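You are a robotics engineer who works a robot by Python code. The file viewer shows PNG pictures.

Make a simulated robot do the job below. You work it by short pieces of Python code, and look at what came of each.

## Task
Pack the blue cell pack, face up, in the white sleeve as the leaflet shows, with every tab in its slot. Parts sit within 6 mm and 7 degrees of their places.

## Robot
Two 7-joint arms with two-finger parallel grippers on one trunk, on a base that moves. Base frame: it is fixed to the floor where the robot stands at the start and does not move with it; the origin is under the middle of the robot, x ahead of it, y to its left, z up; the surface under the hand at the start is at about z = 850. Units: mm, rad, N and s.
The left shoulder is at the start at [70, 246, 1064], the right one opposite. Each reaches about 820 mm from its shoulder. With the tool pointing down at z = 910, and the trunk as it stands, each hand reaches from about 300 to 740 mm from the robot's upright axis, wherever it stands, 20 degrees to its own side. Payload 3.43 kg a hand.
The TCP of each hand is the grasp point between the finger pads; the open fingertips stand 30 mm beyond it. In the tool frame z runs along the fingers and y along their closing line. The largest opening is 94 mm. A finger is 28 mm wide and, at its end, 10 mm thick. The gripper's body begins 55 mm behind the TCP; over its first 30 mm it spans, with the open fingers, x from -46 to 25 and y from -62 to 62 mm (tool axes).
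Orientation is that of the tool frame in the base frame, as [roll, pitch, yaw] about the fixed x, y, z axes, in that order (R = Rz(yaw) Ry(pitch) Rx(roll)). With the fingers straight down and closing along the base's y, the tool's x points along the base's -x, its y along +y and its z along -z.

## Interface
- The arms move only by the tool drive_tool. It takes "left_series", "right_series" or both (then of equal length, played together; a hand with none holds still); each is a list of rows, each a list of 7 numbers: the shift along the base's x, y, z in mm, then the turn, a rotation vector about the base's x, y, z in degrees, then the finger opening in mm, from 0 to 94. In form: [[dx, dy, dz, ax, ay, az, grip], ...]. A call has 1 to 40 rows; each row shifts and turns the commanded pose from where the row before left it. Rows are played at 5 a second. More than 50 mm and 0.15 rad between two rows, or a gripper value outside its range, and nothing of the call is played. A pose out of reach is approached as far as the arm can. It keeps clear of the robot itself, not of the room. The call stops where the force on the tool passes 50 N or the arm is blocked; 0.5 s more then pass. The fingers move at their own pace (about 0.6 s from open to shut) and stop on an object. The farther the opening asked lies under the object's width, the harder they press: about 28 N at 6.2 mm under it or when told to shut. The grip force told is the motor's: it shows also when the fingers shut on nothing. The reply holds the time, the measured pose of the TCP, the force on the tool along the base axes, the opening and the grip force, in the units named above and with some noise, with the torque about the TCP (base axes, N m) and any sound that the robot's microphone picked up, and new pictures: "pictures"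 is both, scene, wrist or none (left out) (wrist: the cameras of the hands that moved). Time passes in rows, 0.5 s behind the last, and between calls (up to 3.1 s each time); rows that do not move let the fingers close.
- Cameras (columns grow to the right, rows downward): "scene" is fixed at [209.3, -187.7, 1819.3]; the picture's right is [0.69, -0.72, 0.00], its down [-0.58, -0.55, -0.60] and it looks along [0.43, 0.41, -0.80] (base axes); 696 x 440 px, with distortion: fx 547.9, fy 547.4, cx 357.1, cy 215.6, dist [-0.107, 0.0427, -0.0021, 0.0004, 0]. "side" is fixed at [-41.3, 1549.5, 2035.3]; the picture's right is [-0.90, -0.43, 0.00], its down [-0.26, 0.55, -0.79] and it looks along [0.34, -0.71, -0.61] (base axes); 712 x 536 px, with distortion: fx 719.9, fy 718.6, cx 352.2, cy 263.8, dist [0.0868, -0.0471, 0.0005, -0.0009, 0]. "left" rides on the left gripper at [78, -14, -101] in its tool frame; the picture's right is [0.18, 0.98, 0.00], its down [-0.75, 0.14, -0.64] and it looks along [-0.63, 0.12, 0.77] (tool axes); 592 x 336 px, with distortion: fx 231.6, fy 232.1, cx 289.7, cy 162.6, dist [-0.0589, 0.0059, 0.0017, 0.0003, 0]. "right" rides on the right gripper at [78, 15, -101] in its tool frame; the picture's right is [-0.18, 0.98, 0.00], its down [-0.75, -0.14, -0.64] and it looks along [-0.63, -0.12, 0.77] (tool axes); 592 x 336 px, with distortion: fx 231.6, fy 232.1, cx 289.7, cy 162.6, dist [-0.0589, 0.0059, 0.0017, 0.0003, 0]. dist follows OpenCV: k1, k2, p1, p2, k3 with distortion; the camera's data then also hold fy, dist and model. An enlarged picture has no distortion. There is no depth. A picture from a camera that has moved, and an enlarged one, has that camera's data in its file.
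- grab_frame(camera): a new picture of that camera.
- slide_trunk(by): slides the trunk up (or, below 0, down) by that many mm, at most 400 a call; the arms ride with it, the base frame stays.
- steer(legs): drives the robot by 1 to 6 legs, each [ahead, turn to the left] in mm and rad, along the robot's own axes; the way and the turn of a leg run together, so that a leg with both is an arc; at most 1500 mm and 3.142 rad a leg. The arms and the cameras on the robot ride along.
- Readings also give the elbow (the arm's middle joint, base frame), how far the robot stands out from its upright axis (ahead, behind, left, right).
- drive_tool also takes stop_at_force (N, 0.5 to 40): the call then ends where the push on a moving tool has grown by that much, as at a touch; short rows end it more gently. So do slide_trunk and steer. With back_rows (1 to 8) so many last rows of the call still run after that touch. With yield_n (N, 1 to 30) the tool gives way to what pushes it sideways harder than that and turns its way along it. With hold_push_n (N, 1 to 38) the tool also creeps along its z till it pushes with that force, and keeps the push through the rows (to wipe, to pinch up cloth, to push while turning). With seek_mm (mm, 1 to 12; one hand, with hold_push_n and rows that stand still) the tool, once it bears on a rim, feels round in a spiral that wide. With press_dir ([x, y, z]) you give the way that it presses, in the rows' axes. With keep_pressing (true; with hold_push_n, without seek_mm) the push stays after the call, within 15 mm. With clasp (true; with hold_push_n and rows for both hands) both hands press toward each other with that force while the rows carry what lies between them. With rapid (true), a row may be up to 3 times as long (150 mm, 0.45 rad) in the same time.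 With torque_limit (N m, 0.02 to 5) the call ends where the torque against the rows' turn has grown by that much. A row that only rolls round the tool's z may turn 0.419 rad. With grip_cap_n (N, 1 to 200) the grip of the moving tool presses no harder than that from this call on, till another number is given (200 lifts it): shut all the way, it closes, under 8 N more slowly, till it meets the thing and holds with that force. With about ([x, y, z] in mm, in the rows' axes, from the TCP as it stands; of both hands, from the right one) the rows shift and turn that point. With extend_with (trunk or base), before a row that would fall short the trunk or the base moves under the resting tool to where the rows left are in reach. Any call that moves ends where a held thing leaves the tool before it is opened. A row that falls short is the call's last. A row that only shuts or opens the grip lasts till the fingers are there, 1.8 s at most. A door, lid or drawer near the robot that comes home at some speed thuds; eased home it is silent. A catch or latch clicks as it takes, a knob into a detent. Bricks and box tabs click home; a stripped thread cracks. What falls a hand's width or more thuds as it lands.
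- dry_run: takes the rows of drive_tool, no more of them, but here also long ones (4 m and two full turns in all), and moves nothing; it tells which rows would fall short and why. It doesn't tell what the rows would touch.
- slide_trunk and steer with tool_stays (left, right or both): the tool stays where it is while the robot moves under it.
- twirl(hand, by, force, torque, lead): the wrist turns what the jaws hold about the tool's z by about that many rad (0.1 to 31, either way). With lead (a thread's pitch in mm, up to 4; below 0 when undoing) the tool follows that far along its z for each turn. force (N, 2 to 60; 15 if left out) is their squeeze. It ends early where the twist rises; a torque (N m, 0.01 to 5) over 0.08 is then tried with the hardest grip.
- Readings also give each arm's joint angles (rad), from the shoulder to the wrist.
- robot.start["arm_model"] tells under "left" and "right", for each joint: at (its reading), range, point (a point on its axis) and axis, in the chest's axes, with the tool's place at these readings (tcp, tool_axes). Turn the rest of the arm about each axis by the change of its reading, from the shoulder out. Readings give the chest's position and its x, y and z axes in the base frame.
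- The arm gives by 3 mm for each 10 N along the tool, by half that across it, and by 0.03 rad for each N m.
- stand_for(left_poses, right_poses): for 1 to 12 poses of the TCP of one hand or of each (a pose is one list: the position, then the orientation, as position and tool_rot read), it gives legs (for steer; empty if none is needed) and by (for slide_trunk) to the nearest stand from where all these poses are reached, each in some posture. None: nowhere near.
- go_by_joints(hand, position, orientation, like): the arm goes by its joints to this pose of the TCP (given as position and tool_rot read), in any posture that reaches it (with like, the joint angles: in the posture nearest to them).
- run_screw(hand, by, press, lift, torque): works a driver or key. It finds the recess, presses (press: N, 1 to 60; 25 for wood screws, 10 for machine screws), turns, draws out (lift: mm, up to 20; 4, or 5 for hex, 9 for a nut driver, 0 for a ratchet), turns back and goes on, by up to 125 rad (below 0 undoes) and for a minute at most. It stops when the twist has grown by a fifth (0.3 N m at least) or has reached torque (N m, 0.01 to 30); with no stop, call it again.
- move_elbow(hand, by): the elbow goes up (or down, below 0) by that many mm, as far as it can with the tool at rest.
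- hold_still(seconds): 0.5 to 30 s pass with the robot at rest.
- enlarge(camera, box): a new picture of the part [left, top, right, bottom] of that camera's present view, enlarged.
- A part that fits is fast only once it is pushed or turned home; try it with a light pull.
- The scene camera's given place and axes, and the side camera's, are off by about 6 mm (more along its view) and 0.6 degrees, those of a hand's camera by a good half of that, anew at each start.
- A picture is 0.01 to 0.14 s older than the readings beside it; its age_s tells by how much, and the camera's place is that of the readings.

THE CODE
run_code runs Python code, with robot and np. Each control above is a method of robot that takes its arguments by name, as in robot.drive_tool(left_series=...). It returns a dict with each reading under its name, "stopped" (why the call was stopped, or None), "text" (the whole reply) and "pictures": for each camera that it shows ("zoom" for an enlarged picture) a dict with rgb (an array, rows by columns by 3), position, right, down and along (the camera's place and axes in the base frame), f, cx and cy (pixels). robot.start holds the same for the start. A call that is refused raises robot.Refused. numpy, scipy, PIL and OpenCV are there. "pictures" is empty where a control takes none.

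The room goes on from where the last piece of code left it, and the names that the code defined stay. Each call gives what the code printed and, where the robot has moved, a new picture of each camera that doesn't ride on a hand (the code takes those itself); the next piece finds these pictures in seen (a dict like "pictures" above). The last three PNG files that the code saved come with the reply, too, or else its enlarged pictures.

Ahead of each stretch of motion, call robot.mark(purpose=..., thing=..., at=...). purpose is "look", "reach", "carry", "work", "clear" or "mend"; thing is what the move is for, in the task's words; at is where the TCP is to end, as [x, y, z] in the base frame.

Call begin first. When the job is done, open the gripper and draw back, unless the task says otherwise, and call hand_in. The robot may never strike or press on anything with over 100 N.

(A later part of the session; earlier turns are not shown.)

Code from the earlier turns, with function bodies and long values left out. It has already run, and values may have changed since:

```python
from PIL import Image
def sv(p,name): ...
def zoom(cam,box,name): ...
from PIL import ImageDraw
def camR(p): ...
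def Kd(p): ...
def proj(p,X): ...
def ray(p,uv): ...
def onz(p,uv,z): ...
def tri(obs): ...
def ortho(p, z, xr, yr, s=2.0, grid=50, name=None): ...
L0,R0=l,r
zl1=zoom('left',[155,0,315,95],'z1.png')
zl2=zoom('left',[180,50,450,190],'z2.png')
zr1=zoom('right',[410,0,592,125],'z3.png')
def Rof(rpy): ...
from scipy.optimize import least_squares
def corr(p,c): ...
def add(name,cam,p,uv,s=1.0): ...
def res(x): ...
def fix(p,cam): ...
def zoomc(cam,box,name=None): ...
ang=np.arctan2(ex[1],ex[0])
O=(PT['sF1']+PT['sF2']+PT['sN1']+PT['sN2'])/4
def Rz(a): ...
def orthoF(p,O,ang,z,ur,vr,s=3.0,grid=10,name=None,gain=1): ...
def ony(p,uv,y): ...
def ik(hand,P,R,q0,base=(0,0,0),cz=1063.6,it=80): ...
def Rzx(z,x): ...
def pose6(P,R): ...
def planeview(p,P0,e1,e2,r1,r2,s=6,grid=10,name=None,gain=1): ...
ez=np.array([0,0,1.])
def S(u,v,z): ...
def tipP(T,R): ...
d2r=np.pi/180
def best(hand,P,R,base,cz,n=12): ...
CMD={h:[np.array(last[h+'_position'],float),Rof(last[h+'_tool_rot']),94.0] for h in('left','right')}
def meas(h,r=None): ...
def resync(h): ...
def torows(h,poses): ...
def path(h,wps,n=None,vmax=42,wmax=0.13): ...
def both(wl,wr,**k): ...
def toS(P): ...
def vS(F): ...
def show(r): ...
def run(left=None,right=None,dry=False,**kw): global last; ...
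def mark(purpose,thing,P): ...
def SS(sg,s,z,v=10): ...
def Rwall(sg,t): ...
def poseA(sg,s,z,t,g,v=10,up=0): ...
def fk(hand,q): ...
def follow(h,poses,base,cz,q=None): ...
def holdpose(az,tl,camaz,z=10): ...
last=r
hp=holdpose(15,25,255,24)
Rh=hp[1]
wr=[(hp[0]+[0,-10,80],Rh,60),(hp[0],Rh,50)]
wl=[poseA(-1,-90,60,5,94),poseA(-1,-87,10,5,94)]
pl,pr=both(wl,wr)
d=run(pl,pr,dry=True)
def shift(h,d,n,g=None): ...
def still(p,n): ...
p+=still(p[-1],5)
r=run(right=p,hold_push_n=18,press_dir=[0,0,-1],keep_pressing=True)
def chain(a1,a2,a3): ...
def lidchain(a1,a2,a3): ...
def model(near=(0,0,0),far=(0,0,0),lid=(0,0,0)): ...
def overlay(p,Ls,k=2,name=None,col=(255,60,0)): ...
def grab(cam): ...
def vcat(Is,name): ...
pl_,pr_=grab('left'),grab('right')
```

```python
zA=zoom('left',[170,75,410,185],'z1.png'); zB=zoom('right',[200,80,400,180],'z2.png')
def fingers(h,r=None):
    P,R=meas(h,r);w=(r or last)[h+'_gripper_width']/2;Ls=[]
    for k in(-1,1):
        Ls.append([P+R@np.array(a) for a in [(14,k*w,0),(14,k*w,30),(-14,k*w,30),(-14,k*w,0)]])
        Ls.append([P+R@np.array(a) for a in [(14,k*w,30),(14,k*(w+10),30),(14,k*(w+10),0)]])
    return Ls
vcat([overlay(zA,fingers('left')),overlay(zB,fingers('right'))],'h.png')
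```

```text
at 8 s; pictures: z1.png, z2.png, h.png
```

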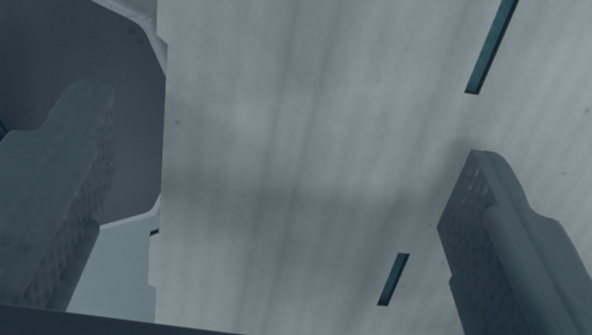

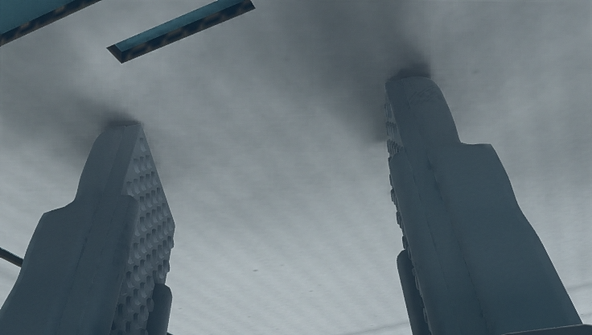

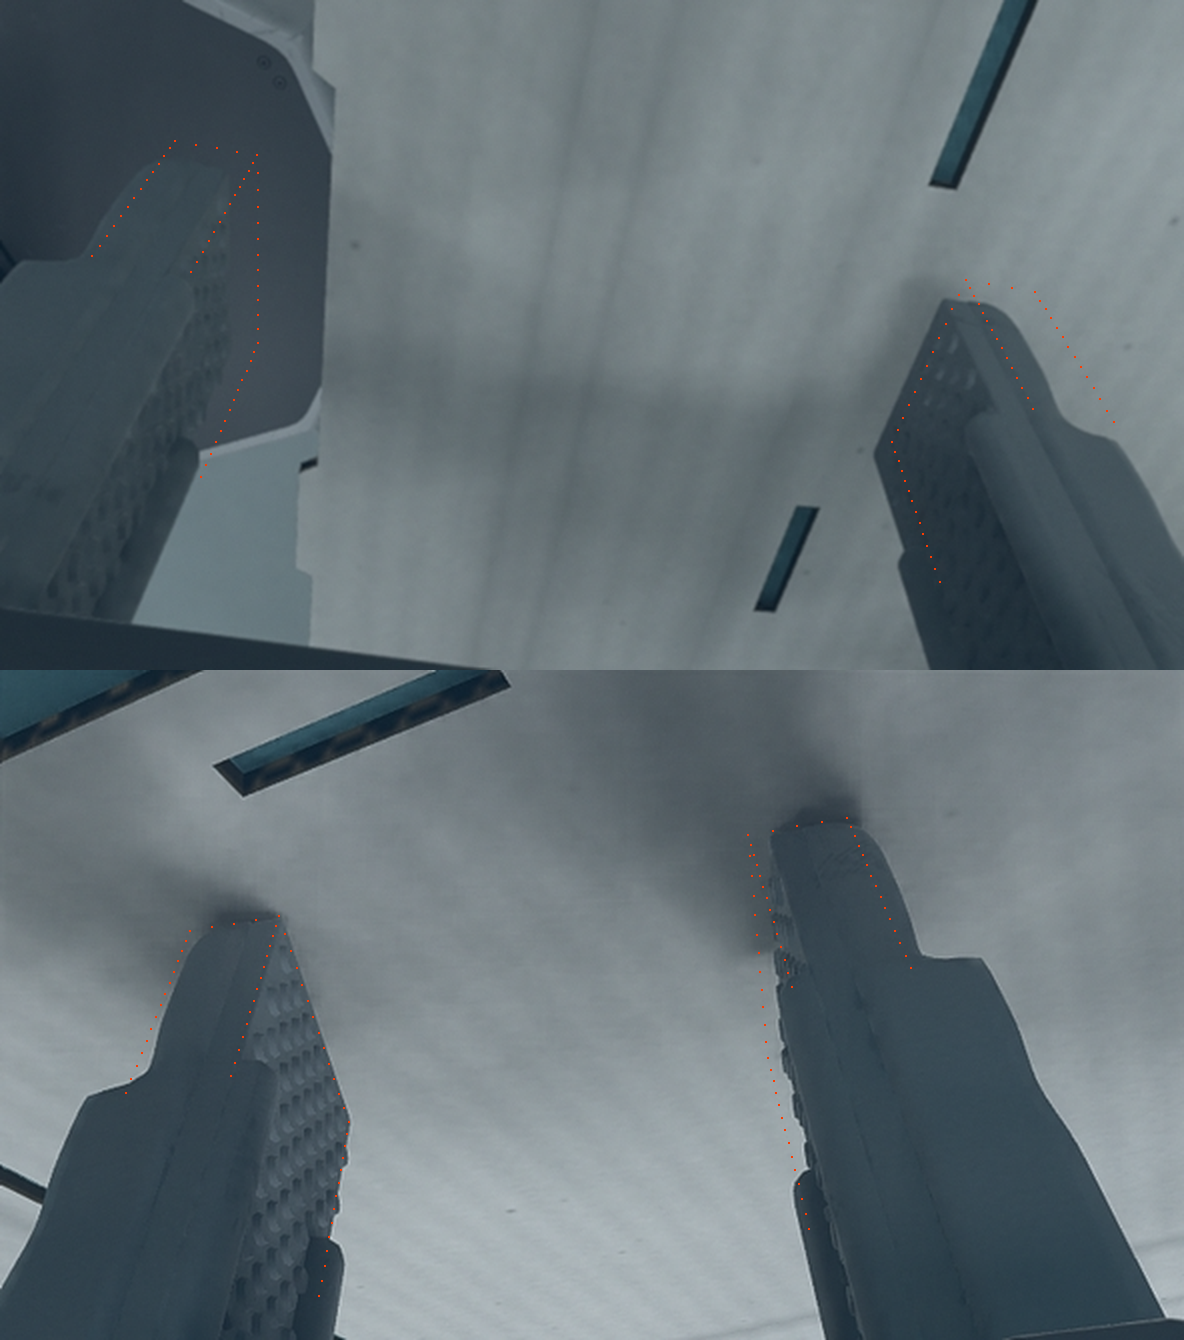

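```python
def nomcam(h):
    p=L0 if h=='left' else R0;P,R=meas(h,robot.start)
    pos=np.array([78,-14,-101.]) if h=='left' else np.array([78,15,-101.])
    return R.T@(p['position']-P),camR(p)@R
NOM={h:nomcam(h) for h in('left','right')}
print(NOM)
def toolof(p,h):
    R=camR(p).T@NOM[h][1]; return p['position']-R@NOM[h][0],R
def hcorr(p,h,c):
    P,R=toolof(p,h); return corr(p,np.r_[R@c[:3],R@c[3:]])
fo=[('left',zA,(14,-48,30),(115,87)),('left',zA,(-14,-48,30),(115,180)),('left',zA,(14,48,30),(472,149)),('left',zA,(-14,48,30),(437,227)),
    ('right',zB,(14,-26,30),(141,122)),('right',zB,(-14,-26,30),(174,223)),('right',zB,(14,26,30),(385,80))]
def hp2(uv): return (np.array(uv)+0.5)/2-0.5
so=[('left',pl_,(-88.6,45),hp2((741,158))),('left',pl_,(-88.6,-45),hp2((662,351))),('left',pl_,(88.6,45),hp2((1100,234))),('left',pl_,(88.6,-45),hp2((964,375))),
    ('left',zA,(-88.6,31),(471.5,93)),('left',zA,(-88.6,-31),(404,253.5)),('left',zA,(-88.6,-59),(382.5,305)),
    ('right',pr_,(-60,-91.5),hp2((760,739-672))),('right',pr_,(0,-91.5),hp2((522,835-672))),('right',pr_,(60,-91.5),hp2((355,907-672))),('right',pr_,(-88.6,-45),hp2((878,833-672))),('right',pr_,(-88.6,45),hp2((853,965-672))),('right',pr_,(88.6,-45),hp2((394,986-672))),('right',pr_,(99,-103),hp2((240,923-672))),('right',pr_,(175.5,-84.7),hp2((176,1001-672)))]
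s0=[('left',zl1,(-99,-103),(62.5,76)),('left',zl1,(-88.6,-45),(201.5,142)),('left',zl1,(-88.6,45),(399,197.5)),('left',zl1,(0,-91.5),(103,302)),('left',zl2,(88.6,45),(147,224)),('right',zr1,(0,-91.5),(184.5,77)),('right',zr1,(88.6,-45),(208,206)),('right',zr1,(88.6,45),(333.5,191))]
def res2(x):
    C={'left':x[:6],'right':x[6:12]};o=x[12:15];a=x[15];r=[]
    for h,p,X,uv in fo:
        P,R=toolof(p,h);r+=list((proj(hcorr(p,h,C[h]),P+R@np.array(X))[0]-uv)/2)
    for h,p,X,uv in so: r+=list((proj(hcorr(p,h,C[h]),o+Rz(a)@np.array([*X,0]))[0]-uv)/(p['f']/230))
    for h,p,X,uv in s0: r+=list((proj(hcorr(p,h,C[h]),o+x[16:19]+Rz(a)@np.array([*X,0]))[0]-uv)/3)
    for h in C: r+=list(C[h][:3]/2.5)+list(C[h][3:]/0.005)
    r+=list(x[16:19]/1.5)
    return np.array(r)
s2=least_squares(res2,np.r_[np.zeros(12),O,ang,0,0,0],x_scale=np.r_[np.tile([1,1,1,.001,.001,.001],2),1,1,1,.001,1,1,1])
HC={'left':s2.x[:6],'right':s2.x[6:12]}
for h in HC: print(h,HC[h][:3],np.round(np.degrees(HC[h][3:]),2).tolist())
print(s2.x[12:15],np.degrees(s2.x[15]),s2.x[16:],np.sqrt(np.mean(s2.fun**2)),O)
```

```text
{'left': (array([  78.5,  -12.4, -102. ]), array([[ 0.2,  1. ,  0. ],
       [-0.8,  0.1, -0.6],
       [-0.6,  0.1,  0.8]])), 'right': (array([  78. ,   13.9, -101.5]), array([[-0.2,  1. , -0. ],
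       [-0.8, -0.1, -0.6],
       [-0.6, -0.1,  0.8]]))}
left [ 2.1 -1.2 -2.8] [-0.15, 0.14, -0.2]
right [-0.2 -0.2  0.7] [0.31, -0.05, -0.22]
[512.6 337.5 853.1] -3.9071786996034397 [0.1 0.7 1.3] 0.7817561985557984 [515.  339.3 854. ]
at 8 s; pictures: none, as the robot has not moved
```

```python
def orth(M):
    U,_,V=np.linalg.svd(np.array(M,float));return U@V
NOM={'left':(np.array([78,-14.4,-101.]),orth([[0.18,0.98,0],[-0.75,0.14,-0.64],[-0.63,0.12,0.77]])),'right':(np.array([78,14.6,-101.]),orth([[-0.18,0.98,0],[-0.75,-0.14,-0.64],[-0.63,-0.12,0.77]]))}
g=robot.grab_frame(camera='left');print(g.keys(),g['text'][:200])
for h,ps in(('left',[pl_,zA]),('right',[pr_,zB])):
    a=np.array([robot.grab_frame(camera=h)['pictures'][h]['position'] for i in range(10)]);print(h,a.mean(0),np.round(a.std(0),2).tolist(),[p['position'] for p in ps])
    for p in ps: p['position']=a.mean(0)
s2=least_squares(res2,np.r_[np.zeros(12),O,ang,0,0,0],x_scale=np.r_[np.tile([1,1,1,.001,.001,.001],2),1,1,1,.001,1,1,1])
HC={'left':s2.x[:6],'right':s2.x[6:12]}
for h in HC: print(h,HC[h][:3],np.round(np.degrees(HC[h][3:]),2).tolist())
print(s2.x[12:15],np.degrees(s2.x[15]),s2.x[16:],np.sqrt(np.mean(s2.fun**2)),O)
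print(toolof(pl_,'left')[0],CMD['left'][0],toolof(pr_,'right')[0])
```

```text
dict_keys(['stopped', 'text', 'taken', 'pictures']) taken
left [352.6 437.4 998.7] [0.0, 0.0, 0.0] [array([352.6, 437.4, 998.7]), array([352.6, 437.4, 998.7])]
right [455.5 170.5 943.2] [0.0, 0.0, 0.0] [array([455.5, 170.5, 943.2]), array([455.5, 170.5, 943.2])]
left [ 2.2  0.8 -3.2] [-0.0, 0.08, -0.16]
right [-0.6 -0.8  0.2] [0.29, -0.02, -0.18]
[513.5 337.4 853.7] -3.994014674123578 [-0.2  1.   0.6] 0.6027270403639908 [515.  339.3 854. ]
[370.4 357.5 899.7] [374.3 359.8 895. ] [506.6 273.4 885.7]
at 8 s; pictures: none, as the robot has not moved
```

```python
O=s2.x[12:15].copy();ang=s2.x[15];eu=Rz(ang)[:,0];ev=Rz(ang)[:,1]
ZT=850.3
def S(u,v,z): return np.array([O[0],O[1],ZT])+u*eu+v*ev+z*ez
for i in range(2):
    r=robot.hold_still(seconds=0.5);last=r;show(r)
    print(toolof(grab('left'),'left')[0],toolof(grab('right'),'right')[0],r['left_tool_rot'],r['robot x, y, heading'],r['chest position'])
```

```text
t 8.5 stopped: None
  left tcp [372.8 358.1 896.9] tipS [-139.    10.7   16.7] err [-1.4 -1.8  1.9] F [-0.4 -0.2 -0.6] M [-0.01, -0.0, -0.01] w 94.0 g 0.0
  right tcp [505.6 272.2 886.2] tipS [  0.1 -53.2   8.8] err [0. 0. 0.] F [ 0.5 -1.4 16.2] M [-0.03, 0.04, -0.04] w 50.2 g 0.1
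   left_mean force : [0.2, -0.39, -0.12]
   right_mean force : [1.49, -1.0, 16.71]
   right_still pressing with : 18
[370.6 357.5 899.9] [506.6 273.3 885.6] [3.05, 0.003, 1.498] [99.9, 19.7, 0.383] [102.8, 18.5, 1063.7]
t 9.0 stopped: None
  left tcp [372.8 358.  896.9] tipS [-139.1   10.6   16.7] err [-1.4 -1.9  1.9] F [-0.7 -0.5 -0.6] M [0.02, 0.03, -0.01] w 94.0 g 0.0
  right tcp [505.6 272.2 886.2] tipS [  0.1 -53.2   8.8] err [0. 0. 0.] F [ 0.3 -1.4 16.1] M [-0.0, 0.06, -0.01] w 50.2 g 0.0
   left_mean force : [0.27, 0.25, -0.4]
   right_mean force : [0.62, -0.79, 16.57]
   right_still pressing with : 18
[370.5 357.5 899.9] [506.6 273.3 885.6] [3.053, 0.003, 1.499] [99.9, 19.7, 0.383] [102.8, 18.6, 1063.7]
at 9 s; pictures: scene, side
```

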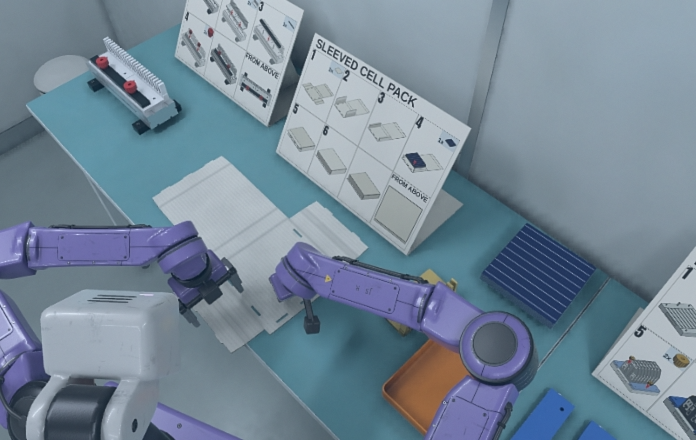

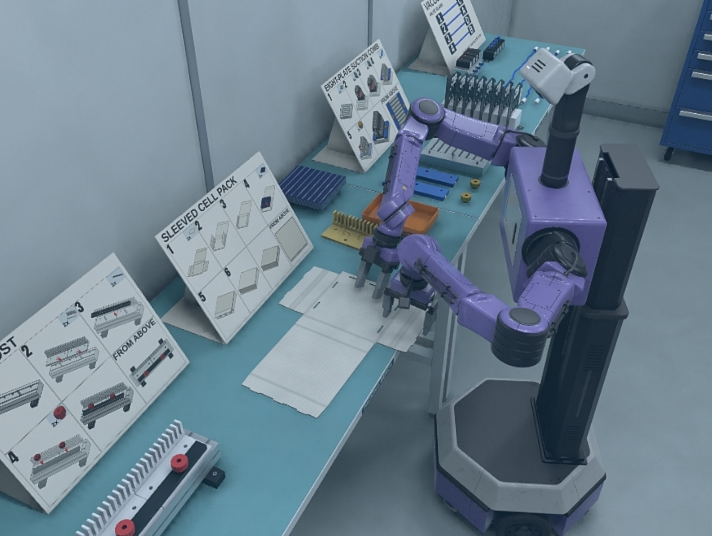

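```python
def grab(cam):
    p=robot.grab_frame(camera=cam)['pictures'][cam]
    return fix(p,cam) if cam in('scene','side') else hcorr(p,cam,HC[cam])
def zoomc(cam,box,name=None):
    p=robot.enlarge(camera=cam,box=[int(b) for b in box])['pictures']['zoom']
    if name: sv(p,name)
    return fix(p,cam) if cam in('scene','side') else hcorr(p,cam,HC[cam])
def ptool(h): return toolof(robot.grab_frame(camera=h)['pictures'][h],h)
def psync(h): CMD[h][0]=ptool(h)[0]
def resync(h): psync(h)
def tipsz(sg,h='left'):
    P,R=ptool(h);w=last[h+'_gripper_width']/2;o=[]
    for k in(-1,1):
        a=toS(P+R@np.array([0,k*w,30]));o.append((round(float(99-sg*a[0]),1),round(float(a[2]),1)))
    return sorted(o)
psync('left')
p=[poseA(-1,s,z,t,94) for s,z,t in[(-88,11,6),(-86.5,6.5,7),(-84.5,2,8),(-82,-1.5,8),(-80,-2.5,8),(-78.5,-2.5,8),(-77.5,-2.5,8),(-76.7,-2.5,8),(-76,-2.5,8),(-75.3,-2.5,8),(-74.6,-2.5,8),(-74,-2.5,8),(-73.3,-2.5,8)]]
mark('reach','white sleeve, near side flap',p[7][0])
r=run(p,stop_at_force=2.5);print(tipsz(-1))
vcat([overlay(grab('left'),model()+fingers('left'),1.5),overlay(grab('right'),model(),1.5)],'h.png')
```

```text
t 11.6 stopped: stopped in row 10 (left hand): the force on the tool changed by as much as was asked; the commanded pose now lies on the row's line, as far along as the tool got
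  left tcp [382.4 357.2 881.5] tipS [-127.9   10.6    1.5] err [-2.2  0.6 -2.5] F [-0.9  0.3  0.7] M [0.01, 0.04, 0.04] w 94.0 g 0.1
  right tcp [505.6 272.2 886.1] tipS [  0.2 -53.2   8.7] err [ 0.   0.  -0.1] F [ 1.6 -0.6 17.6] M [-0.03, 0.07, 0.01] w 50.2 g 0.1
   right_still pressing with : 18
   left joints allow a turn about the tool's z of : [4.887, -1.222]
   stopped in row 10 (left hand) : the force on the tool changed by as much as was asked; the commanded pose now lies on the row's line, as far along as the tool got
[(-76.3, -4.1), (16.8, 9.0)]
at 12 s; pictures: scene, side, h.png
```

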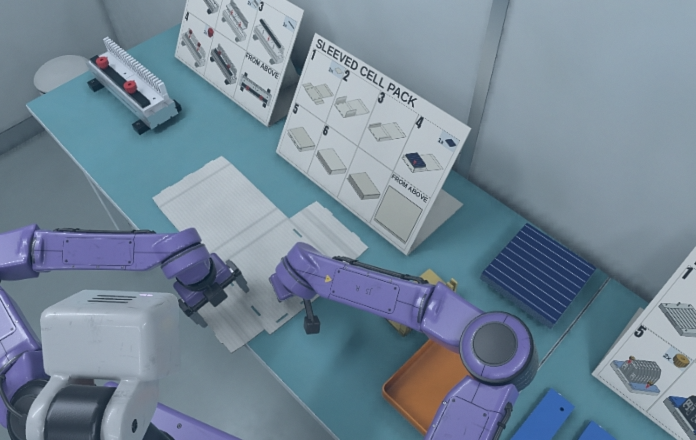

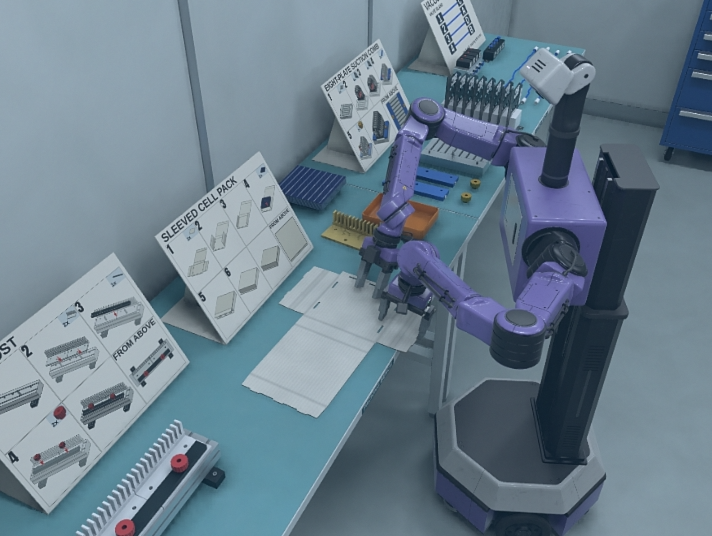

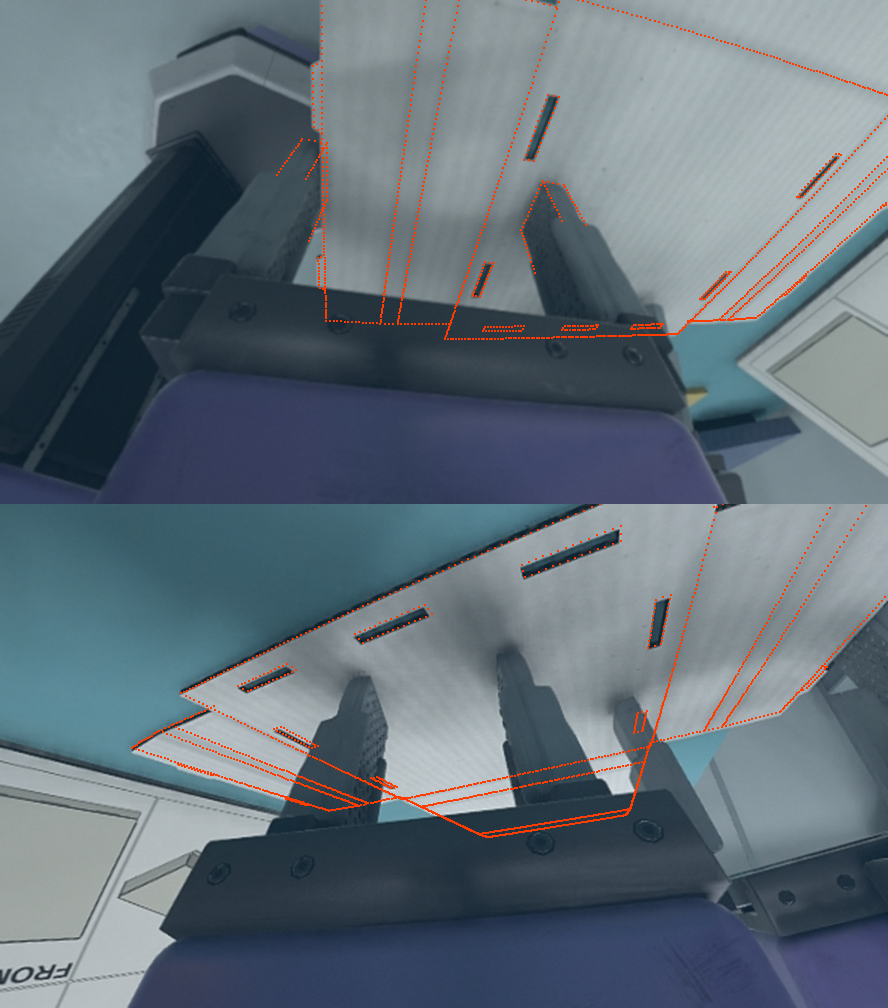

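```python
def edgept(a1,a2,a3,pre=0):
    c=chain(a1,a2,a3);a=(a1+a2+a3)*d2r;E=c[3]+1.5*np.array([-np.sin(a),-np.cos(a)])
    d=c[0]-E;return E+pre*d/np.linalg.norm(d)
p=[poseA(-1,*edgept(a,a,a,1.0),8,94,up=4.1) for a in(0,1.5,3.5,6,9,12,15,18,20)]
mark('work','white sleeve, near side flap',p[-1][0])
r=run(p+still(p[-1],2),stop_at_force=20);print(tipsz(-1))
def look(near=(0,0,0),far=(0,0,0),lid=(0,0,0),k=1.5):
    global gl,gr
    gl,gr=grab('left'),grab('right');m=model(near,far,lid)
    vcat([overlay(gl,m,k),overlay(gr,m,k)],'h.png')
look((20,20,20))
```

```text
t 14.6 stopped: None
  left tcp [400.7 356.2 927.7] tipS [-110.    10.9   47.6] err [-1.4  0.9 -1.2] F [-7.1  1.7  2.8] M [0.02, 0.25, -0.07] w 94.0 g 0.2
  right tcp [505.5 272.2 886.2] tipS [  0.1 -53.2   8.8] err [-0.1 -0.   0. ] F [ 2.8 -0.5 17.8] M [0.02, 0.02, 0.03] w 50.2 g 0.2
   left_mean force : [-7.09, 1.87, 2.65]
   right_mean force : [3.1, -1.02, 17.32]
   right_still pressing with : 18
   left joints allow a turn about the tool's z of : [4.712, -1.222]
[(-58.4, 43.0), (34.9, 55.1)]
at 15 s; pictures: scene, side, h.png
```

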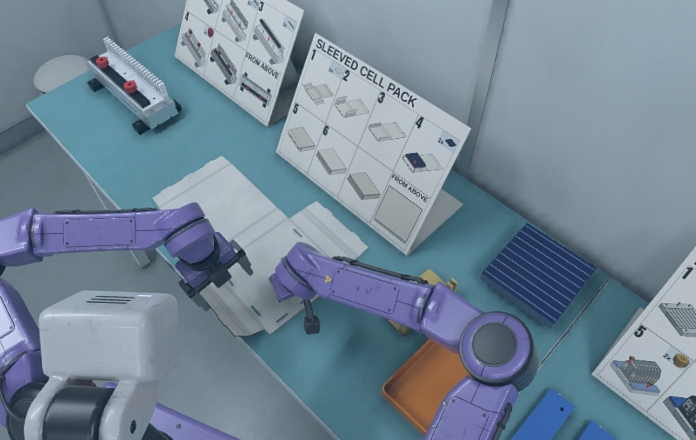

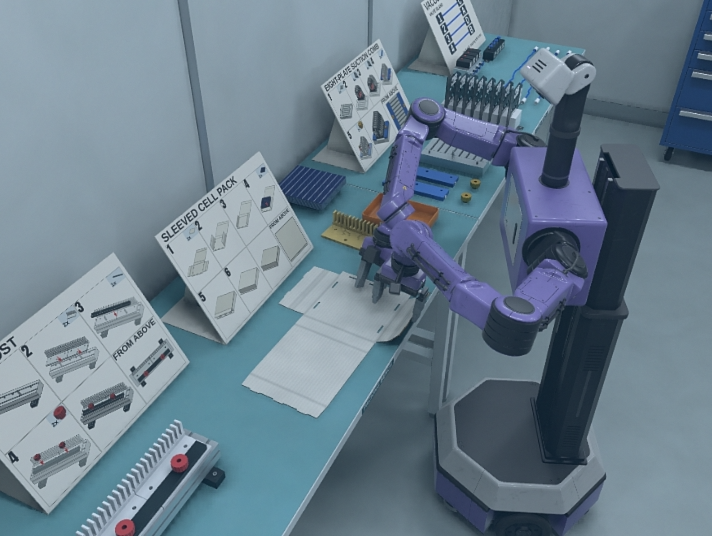

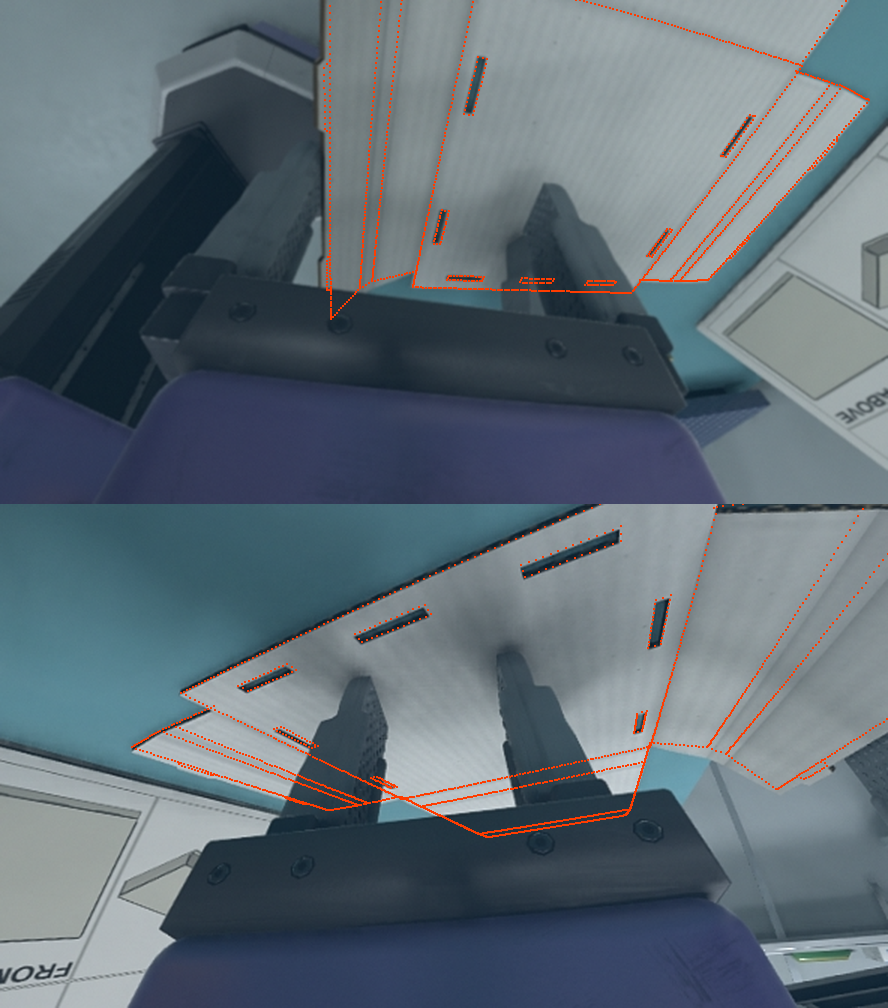

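```python
from scipy.optimize import minimize
def panelpt(an,d):
    c=chain(*an);a=sum(an)*d2r
    return c[2]+d*np.array([-np.cos(a),np.sin(a)])+1.5*np.array([-np.sin(a),-np.cos(a)])
def sim(q,rest,targets,d,ty=20,My=170,kh=0.0,verbose=True):
    k=My/ty;q=np.array(q,float);rest=np.array(rest,float)
    for T in targets:
        def E(x):
            e=np.abs(x-rest);w=np.where(e<ty,0.5*k*e*e,My*(e-ty/2)).sum()*d2r+0.5*kh*(x*x).sum()*d2r
            tz=chain(*x)[4]
            return w+0.5*6*((panelpt(x,d)-T)**2).sum()+(0.5*50*max(0,3.3-tz[1])**2 if tz[0]>0 else 0)
        q=minimize(E,q,method='BFGS').x;rest=np.clip(rest,q-ty,q+ty);F=6*(T-panelpt(q,d));a=q.sum()*d2r
        n=np.array([np.sin(a),np.cos(a)]);t=np.array([np.cos(a),-np.sin(a)])
        if verbose: print(T,'q',q,'sum %.0f'%q.sum(),'F',F,'offnormal %.0f'%np.degrees(np.arctan2(F@t,F@n)),'below horiz %.0f'%np.degrees(np.arctan2(-F[1],abs(F[0]))))
    return q,rest
way=[(25,25,25),(31,29,29),(38,33,33),(46,37,37),(55,40,40),(65,42,42),(76,43,43),(88,43,43),(100,42,42)]
q,rest=sim((20,19,17),(0,0,0),[panelpt(w,28) for w in way],28)
print('rest',rest,panelpt(rest,32.3))
way2=[(88,a,a) for a in(30,37,45,52,60,66,72,77)]
T2=[panelpt(w,32.3) for w in way2]+[np.array([s,6.3]) for s in(22,18,15,12)]
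q2,rest2=sim(rest,rest,T2,32.3)
```

```text
[-45.9  50.5] q [26.6 28.  15.7] sum 70 F [ 6.5 -3.3] offnormal 46 below horiz 27
[-36.1  56. ] q [31.2 37.6 15.3] sum 84 F [ 5.2 -3.2] offnormal 37 below horiz 31
[-24.6  59.8] q [37.2 46.1 15.1] sum 98 F [ 4.3 -3.3] offnormal 29 below horiz 37
[-11.9  61.2] q [44.5 54.2 14.9] sum 114 F [ 3.5 -3.5] offnormal 21 below horiz 44
[ 0.5 60.5] q [52.9 60.1 14.8] sum 128 F [ 2.9 -3.8] offnormal 15 below horiz 53
[12.2 57.8] q [62.5 64.  14.8] sum 141 F [ 2.1 -4.1] offnormal 11 below horiz 63
[23.2 53.4] q [73.3 66.  14.7] sum 154 F [ 1.3 -4.4] offnormal 9 below horiz 73
[33.5 47.5] q [85.3 66.  14.7] sum 166 F [ 0.4 -4.6] offnormal 9 below horiz 85
[42.3 40.6] q [97.4 64.9 13.9] sum 176 F [-0.3 -4.3] offnormal 8 below horiz 86
rest [77.4 46.   0. ] [15.1 70.9]
[30.5 62.8] q [86.  51.9  4.5] sum 142 F [ 0.8 -0.9] offnormal -2 below horiz 50
[35.2 55.2] q [86.2 59.2 10.2] sum 156 F [-0.9 -3.5] offnormal 39 below horiz 76
[38.4 45.4] q [85.7 69.  15.9] sum 171 F [-2.6 -4.8] offnormal 38 below horiz 62
[38.9 36.6] q [84.3 82.6 15.8] sum 183 F [-2.9 -4.1] offnormal 33 below horiz 55
[37.1 26.8] q [82.3 97.8 15.7] sum 196 F [-3.4 -3.4] offnormal 29 below horiz 45
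[34.2 20.1] q [ 80.3 109.   15.7] sum 205 F [-3.9 -2.8] offnormal 29 below horiz 36
[30.  14.1] q [ 77.5 120.1  15.8] sum 213 F [-4.7 -2. ] offnormal 33 below horiz 23
[25.7  9.9] q [ 74.3 129.2  16. ] sum 220 F [-5.8 -0.9] offnormal 42 below horiz 9
[22.   6.3] q [ 72.4 136.4  16.3] sum 225 F [-6.7 -1. ] offnormal 37 below horiz 8
[18.   6.3] q [ 63.9 141.   17.5] sum 222 F [-10.9  -0.4] offnormal 45 below horiz 2
[15.   6.3] q [ 57.1 143.6  19.2] sum 220 F [-15.4   0.1] offnormal 51 below horiz -1
[12.   6.3] q [ 48.9 140.2  29.1] sum 218 F [-17.1   0.4] offnormal 53 below horiz -1
at 15 s; pictures: none, as the robot has not moved
```

```python
def Apt(w):
    return panelpt(w,28.2)
p=[poseA(-1,*edgept(23,23,23,1.0),8,94,up=4.1),poseA(-1,*edgept(27,27,27,1.0),8,94,up=4.1)]
p+=[poseA(-1,*(Apt(w)+[0.7,-0.5]),t,94) for w,t in[((32,30,30),8),((38,33,33),7),((45,37,37),6),((52,40,40),5),((57,42,42),4)]]
mark('work','white sleeve, near side flap',p[-1][0])
r=run(p+still(p[-1],2),stop_at_force=20);print(tipsz(-1))
def prof(sg,cams=(('right',86),('scene',-86),('side',86)),r1=(-70,60),r2=(-5,90),s=5,name='p.png'):
    Is=[]
    for cam,v in cams:
        g=grab(cam);X=np.array([SS(sg,a,b,v) for a in r1 for b in r2]);uv=proj(g,X)
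        H,W=g['rgb'].shape[:2]
        box=[max(0,uv[:,0].min()),max(0,uv[:,1].min()),min(W,uv[:,0].max()),min(H,uv[:,1].max())]
        if box[2]-box[0]<10 or box[3]-box[1]<10: continue
        z=zoomc(cam,box);Is.append(planeview(z,SS(sg,0,0,v),-sg*eu,ez,r1,r2,s,10,None,1.3))
    vcat(Is,name)
prof(-1);look((57,42,42))
```

```text
t 18.0 stopped: None
  left tcp [464.6 351.3 940.2] tipS [-47.6  10.4  60. ] err [-0.6  0.4 -1.9] F [-1.8 -0.6  1.3] M [0.0, 0.13, -0.01] w 94.0 g 0.0
  right tcp [505.6 272.2 886.2] tipS [  0.2 -53.2   8.8] err [0. 0. 0.] F [ 1.9 -0.9 17.7] M [0.06, 0.06, 0.0] w 50.2 g 0.1
   left_mean force : [-2.18, 0.34, 1.68]
   right_mean force : [1.77, -1.05, 17.91]
   right_still pressing with : 18
   left joints allow a turn about the tool's z of : [4.538, -1.396]
[(3.3, 58.9), (97.1, 65.4)]
at 18 s; pictures: scene, side, p.png, h.png
```

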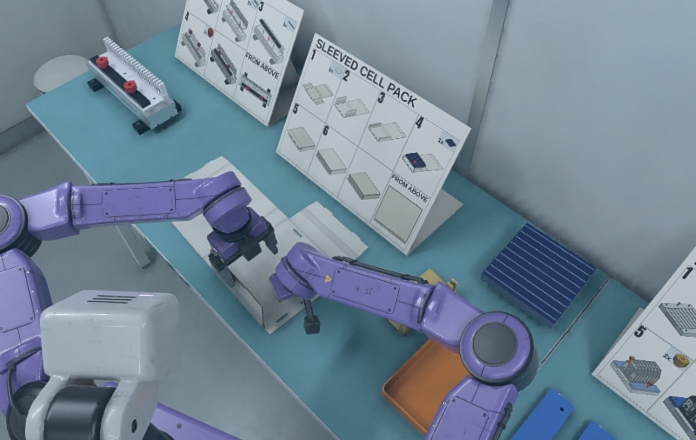

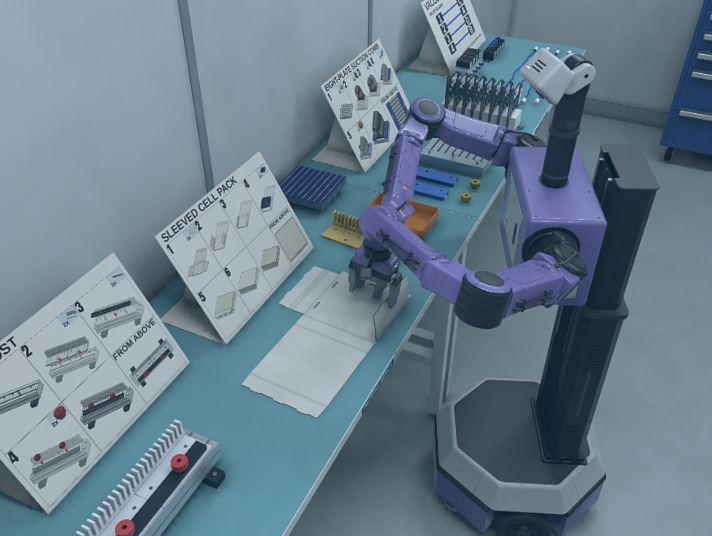

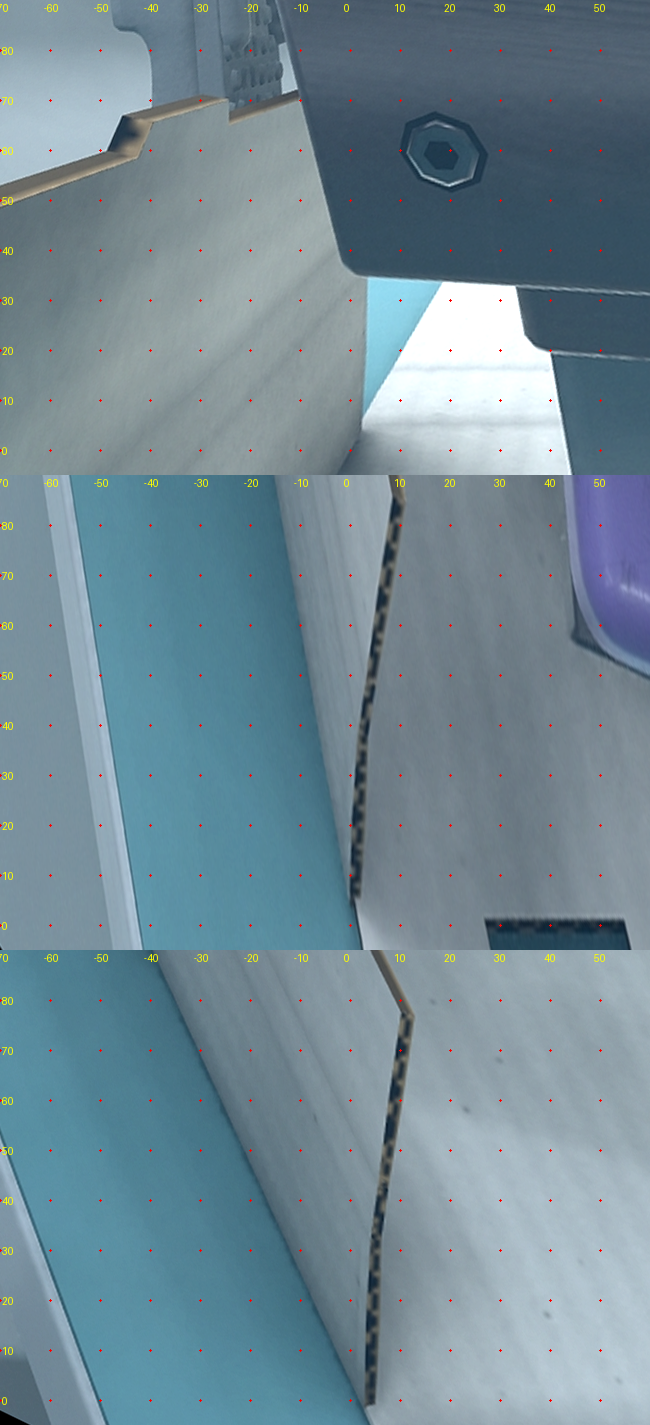

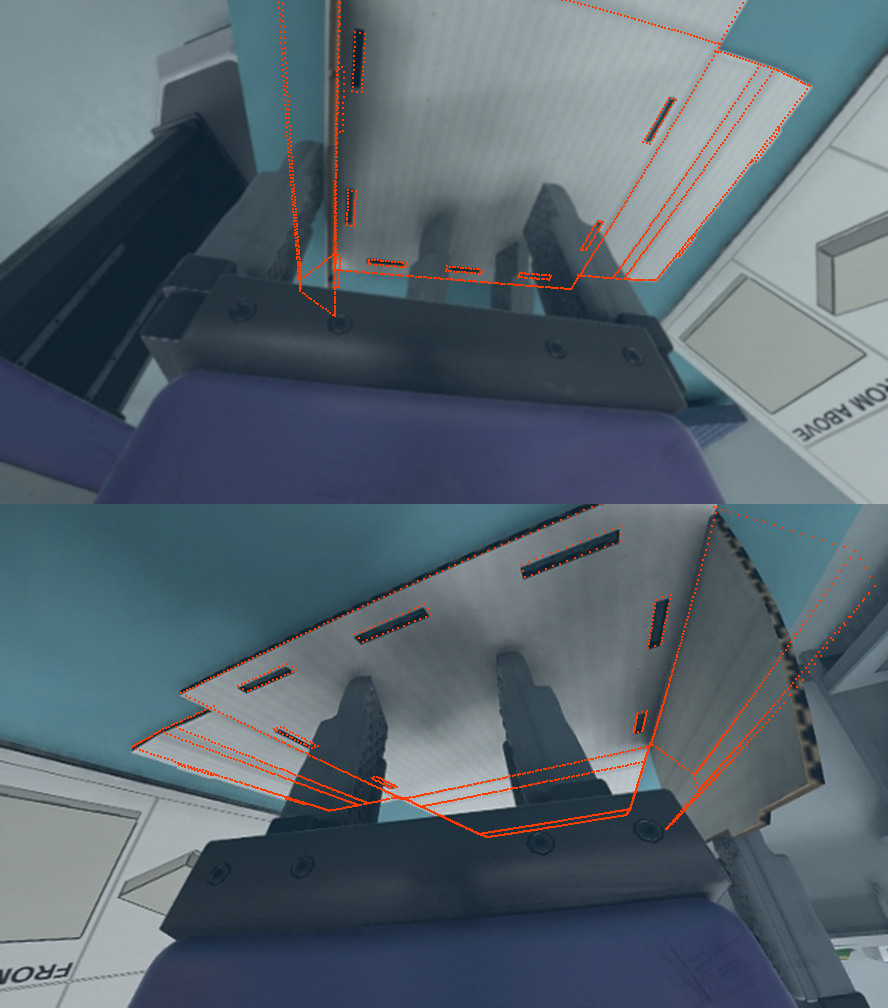

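```python
def sim2(q,rest,targets,ty=16,My=165,K=(6,3.3),ftl=0,verbose=True,back=None):
    k=My/ty;q=np.array(q,float);rest=np.array(rest,float);K=np.array(K);T0=panelpt(q,32.3)
    for T1 in targets:
      for f in np.linspace(0,1,7)[1:]:
        T=T0+(T1-T0)*f
        def E(x):
            e=np.abs(x-rest);w=np.where(e<ty,0.5*k*e*e,My*(e-ty/2)).sum()*d2r
            tz=chain(*x)[4]
            return w+0.5*(K*(panelpt(x,32.3)-T)**2).sum()+(0.5*50*max(0,3.3-tz[1])**2 if tz[0]>0 else 0)+(0 if back is None else 2*max(0,back-x[0])**2)
        q=minimize(E,q,method='BFGS').x;rest=np.clip(rest,q-ty,q+ty);F=K*(T-panelpt(q,32.3))
      T0=T1
      if verbose: print(T,'q',q,'sum %.0f'%q.sum(),'F',F,'from vertical(outward +) %.0f'%np.degrees(np.arctan2(-F[0],-F[1])))
    return q,rest
for h0,h1e in((88,88),(80,80),(80,72)):
    print('---',h0,h1e)
    al=(3,6,10,15,20,26,32,38,44,50,56)
    Ts=[panelpt((h0+(h1e-h0)*min(1,max(0,(a-6)/30)),a,a),32.3)+[0,-min(2.5,a*0.5)] for a in al]
    q,rest=sim2((h0,0,0),(h0,0,0),Ts);print('rest',rest,panelpt(rest,32.3))
```

```text
--- 88 88
[-0.2 76.5] q [90.   1.1  0.7] sum 92 F [ 0.3 -5. ] from vertical(outward +) -3
[ 3.7 75.2] q [91.6  2.6  1.9] sum 96 F [ 0.1 -8.9] from vertical(outward +) -0
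[ 8.9 74.3] q [93.4  5.   3.9] sum 102 F [ -0.5 -10.4] from vertical(outward +) 3
[15.1 72.1] q [94.7  8.8  7.5] sum 111 F [ -1.7 -12.8] from vertical(outward +) 8
[20.8 69. ] q [94.6 13.9 12.4] sum 121 F [ -3.4 -14.8] from vertical(outward +) 13
[27.  64.2] q [89.5 32.9 13.7] sum 136 F [ -4.4 -11. ] from vertical(outward +) 22
[32.  58.2] q [87.5 47.5 13.3] sum 148 F [-4.7 -8.4] from vertical(outward +) 29
[35.8 51.5] q [86.4 60.1 13.1] sum 160 F [-5.  -6.7] from vertical(outward +) 37
[38.1 44.2] q [85.7 71.9 12.9] sum 170 F [-5.2 -5.4] from vertical(outward +) 44
[39.  36.6] q [85.  83.3 12.8] sum 181 F [-5.5 -4.2] from vertical(outward +) 52
[38.4 29.1] q [84.3 94.4 12.8] sum 191 F [-5.8 -3.2] from vertical(outward +) 61
rest [88.  78.4  0. ] [40.3 46.5]
--- 80 80
[-10.9  75.7] q [82.   1.   0.6] sum 84 F [ 1. -5.] from vertical(outward +) -11
[-6.9 75. ] q [83.6  2.5  1.8] sum 88 F [ 1.3 -8.9] from vertical(outward +) -8
[-1.7 74.8] q [85.3  4.9  3.9] sum 94 F [  1.  -10.4] from vertical(outward +) -5
[ 4.8 73.5] q [86.6  8.8  7.4] sum 103 F [  0.1 -12.9] from vertical(outward +) -0
[10.9 71.3] q [86.6 13.8 12.4] sum 113 F [ -1.3 -15.1] from vertical(outward +) 5
[17.6 67.3] q [81.5 32.8 13.7] sum 128 F [ -2.8 -11.5] from vertical(outward +) 14
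[23.4 62.1] q [79.3 47.5 13.3] sum 140 F [-3.5 -9. ] from vertical(outward +) 21
[28.1 55.9] q [78.2 60.1 13.1] sum 151 F [-4.1 -7.4] from vertical(outward +) 29
[31.4 49. ] q [77.4 72.  13. ] sum 162 F [-4.5 -6.1] from vertical(outward +) 37
[33.4 41.7] q [76.6 83.4 12.9] sum 173 F [-4.9 -5. ] from vertical(outward +) 45
[33.8 34.2] q [75.8 94.7 12.8] sum 183 F [-5.4 -4. ] from vertical(outward +) 53
rest [80.  78.7  0. ] [33.7 51.5]
--- 80 72
[-10.9  75.7] q [82.   1.   0.6] sum 84 F [ 1. -5.] from vertical(outward +) -11
[-6.9 75. ] q [83.6  2.5  1.8] sum 88 F [ 1.3 -8.9] from vertical(outward +) -8
[-3.1 74.7] q [84.8  4.3  3.4] sum 93 F [  1.1 -10.5] from vertical(outward +) -6
[ 1.6 73.6] q [85.5  7.4  6.2] sum 99 F [  0.5 -13.4] from vertical(outward +) -2
[ 6.2 71.8] q [84.6 12.  10.8] sum 107 F [ -0.7 -16.3] from vertical(outward +) 3
[11.2 68.6] q [78.2 28.6 14.3] sum 121 F [ -2.6 -14.4] from vertical(outward +) 10
[15.7 64.5] q [73.6 44.8 13.8] sum 132 F [ -3.8 -11.5] from vertical(outward +) 18
[19.9 59.3] q [71.1 58.1 13.5] sum 143 F [-4.8 -9.6] from vertical(outward +) 26
[24.2 52.9] q [70.  70.6 13.3] sum 154 F [-5.6 -8. ] from vertical(outward +) 35
[27.1 45.9] q [69.  82.4 13.2] sum 165 F [-6.4 -6.5] from vertical(outward +) 44
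[28.6 38.5] q [68.1 93.9 13.2] sum 175 F [-7.2 -5.2] from vertical(outward +) 54
rest [80.  77.9  0. ] [33.4 52.1]
at 18 s; pictures: none, as the robot has not moved
```

```python
for r0 in((71,0,37),(78,0,25),(80,0,50)):
    print('---',r0)
    way=[(r0[0]+6,6,r0[2]+6),(80,14,max(50,r0[2]+14)),(81,22,64),(82,32,70),(84,43,73),(86,54,75),(88,64,77),(88,73,78),(87,80,80),(86,85,85),(85,88,90),(84,89,96)]
    q,rest=sim2(r0,r0,[panelpt(w,32.3) for w in way]);print('rest',rest)
```

```text
--- (71, 0, 37)
[ 8.9 71.8] q [77.8  5.3 41.7] sum 125 F [ 0.8 -1.6] from vertical(outward +) -27
[20.5 64.9] q [81.7 12.  48.5] sum 142 F [ 0.3 -4.6] from vertical(outward +) -3
[28.3 53.7] q [80.1 30.7 52.1] sum 163 F [-1.2 -5.5] from vertical(outward +) 12
[32.  43.7] q [78.9 48.4 51.4] sum 179 F [-1.6 -4.7] from vertical(outward +) 19
[33.8 33.7] q [79.3 63.3 50.6] sum 193 F [-1.6 -4.1] from vertical(outward +) 22
[33.2 24.5] q [79.8 76.7 50. ] sum 207 F [-1.6 -3.8] from vertical(outward +) 22
[30.6 16.6] q [79.8 88.9 49.5] sum 218 F [-1.6 -3.8] from vertical(outward +) 23
[26.9 11.5] q [78.1 98.6 49.5] sum 226 F [-2.1 -3.5] from vertical(outward +) 30
[22.7  8.2] q [ 75.  106.8  50. ] sum 232 F [-3.1 -2.8] from vertical(outward +) 48
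[17.5  5.6] q [ 69.2 113.9  52.1] sum 235 F [-5.7 -3.1] from vertical(outward +) 61
[13.1  4.3] q [ 62.9 110.8  62.7] sum 236 F [-8.4 -7. ] from vertical(outward +) 50
[9.2 3.9] q [ 58.7 104.9  75.1] sum 239 F [-10.7  -8.2] from vertical(outward +) 52
rest [71.  98.4 59.1]
--- (78, 0, 25)
[11.8 74. ] q [85.1  5.1 29.3] sum 119 F [ 0.8 -1.5] from vertical(outward +) -26
[20.2 65.4] q [83.1 14.7 40.4] sum 138 F [-1.9 -8.8] from vertical(outward +) 12
[28.3 53.7] q [83.8 14.8 65.7] sum 164 F [-2.1 -6.1] from vertical(outward +) 19
[32.  43.7] q [86.3 15.2 81.4] sum 183 F [-1.8 -5.1] from vertical(outward +) 20
[33.8 33.7] q [89.2 21.1 90.1] sum 200 F [-1.4 -4.8] from vertical(outward +) 16
[33.2 24.5] q [89.7 37.3 88.7] sum 216 F [-1.3 -4.6] from vertical(outward +) 16
[30.6 16.6] q [90.3 51.7 87.3] sum 229 F [-1.2 -4.7] from vertical(outward +) 14
[26.9 11.5] q [89.5 63.  86.6] sum 239 F [-1.4 -4.9] from vertical(outward +) 15
[22.7  8.2] q [87.5 72.4 86.3] sum 246 F [-1.8 -4.9] from vertical(outward +) 20
[17.5  5.6] q [84.2 82.  86.7] sum 253 F [-2.6 -4.4] from vertical(outward +) 31
[13.1  4.3] q [78.7 85.9 89.8] sum 254 F [-4.4 -7.2] from vertical(outward +) 32
[9.2 3.9] q [76.  84.  98.2] sum 258 F [-5.1 -8.3] from vertical(outward +) 32
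rest [78.  70.1 82.2]
--- (80, 0, 50)
[24.6 64. ] q [86.5  5.5 55. ] sum 147 F [ 0.4 -1.7] from vertical(outward +) -14
[24.3 58.7] q [82.1 10.7 62.4] sum 155 F [-1.9 -5.4] from vertical(outward +) 19
[28.3 53.7] q [84.  14.3 66. ] sum 164 F [-2.5 -6.2] from vertical(outward +) 22
[32.  43.7] q [86.5 14.8 81.7] sum 183 F [-2.2 -5.1] from vertical(outward +) 24
[33.8 33.7] q [90.6 15.8 94.5] sum 201 F [-1.6 -4.8] from vertical(outward +) 19
[33.2 24.5] q [91.8 29.7 95.3] sum 217 F [-1.4 -4.7] from vertical(outward +) 17
[30.6 16.6] q [92.5 44.7 93.8] sum 231 F [-1.3 -4.9] from vertical(outward +) 15
[26.9 11.5] q [91.8 56.3 92.9] sum 241 F [-1.4 -5.1] from vertical(outward +) 16
[22.7  8.2] q [90.1 66.1 92.5] sum 249 F [-1.8 -5.2] from vertical(outward +) 20
[17.5  5.6] q [87.1 76.2 92.5] sum 256 F [-2.5 -4.9] from vertical(outward +) 27
[13.1  4.3] q [82.2 81.  95. ] sum 258 F [-3.9 -7.1] from vertical(outward +) 29
[9.2 3.9] q [ 79.2  80.8 101.6] sum 262 F [-4.8 -8.2] from vertical(outward +) 30
rest [80.  65.8 85.6]
at 18 s; pictures: none, as the robot has not moved
```

```python
def poseC(sg,s,z,t,g,v=10):
    R=Rwall(sg,t);return (SS(sg,s,z,v)-30*R[:,2],R,g)
def gpt(an,d=4):
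    c=chain(*an);a=sum(an)*d2r;return c[2]+d*np.array([-np.cos(a),np.sin(a)])
psync('left')
p=[poseC(-1,*a) for a in[(44,61,4,84),(32,59,4,66),(18,56,4,44),(5,53,3,24),(-3,50.5,2,12),(-6,49.3,1,5)]]
p+=[poseC(-1,*gpt(w),t,5) for w,t in[((79,2,9),-3),((75,5,17),-10),((70,7,27),-17),((64,8,38),-23),((58,8,48),-28),((55,8,53),-30)]]
d=run(p,dry=True)
if 'every row' in d['text']:
    mark('work','white sleeve, near side flap',p[-1][0])
    r=run(p+still(p[-1],2));print(tipsz(-1))
    prof(-1,cams=(('right',-86),('scene',-86),('side',86)));look((55,8,53))
```

```text
every row is in reach
t 21.2 stopped: stopped in row 12 (left hand): the held thing left the tool; the commanded pose is now the measured one
  left tcp [411.3 354.3 921.5] tipS [-117.6    9.7   45. ] err [ 3.2 -0.3  3.1] F [-1.1 -0.1  5.1] M [0.02, 0.04, 0.04] w 4.9 g 2.1
  right tcp [505.5 272.1 886.2] tipS [  0.  -53.2   8.9] err [-0.1 -0.1  0. ] F [ 1.3 -0.2 17.3] M [0.04, 0.05, -0.05] w 50.2 g 0.0
   right_still pressing with : 18
   left joints allow a turn about the tool's z of : [4.189, -1.745]
   stopped in row 12 (left hand) : the held thing left the tool; the commanded pose is now the measured one
[(-23.4, 49.5), (-19.1, 47.1)]
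at 21 s; pictures: scene, side, p.png, h.png
```

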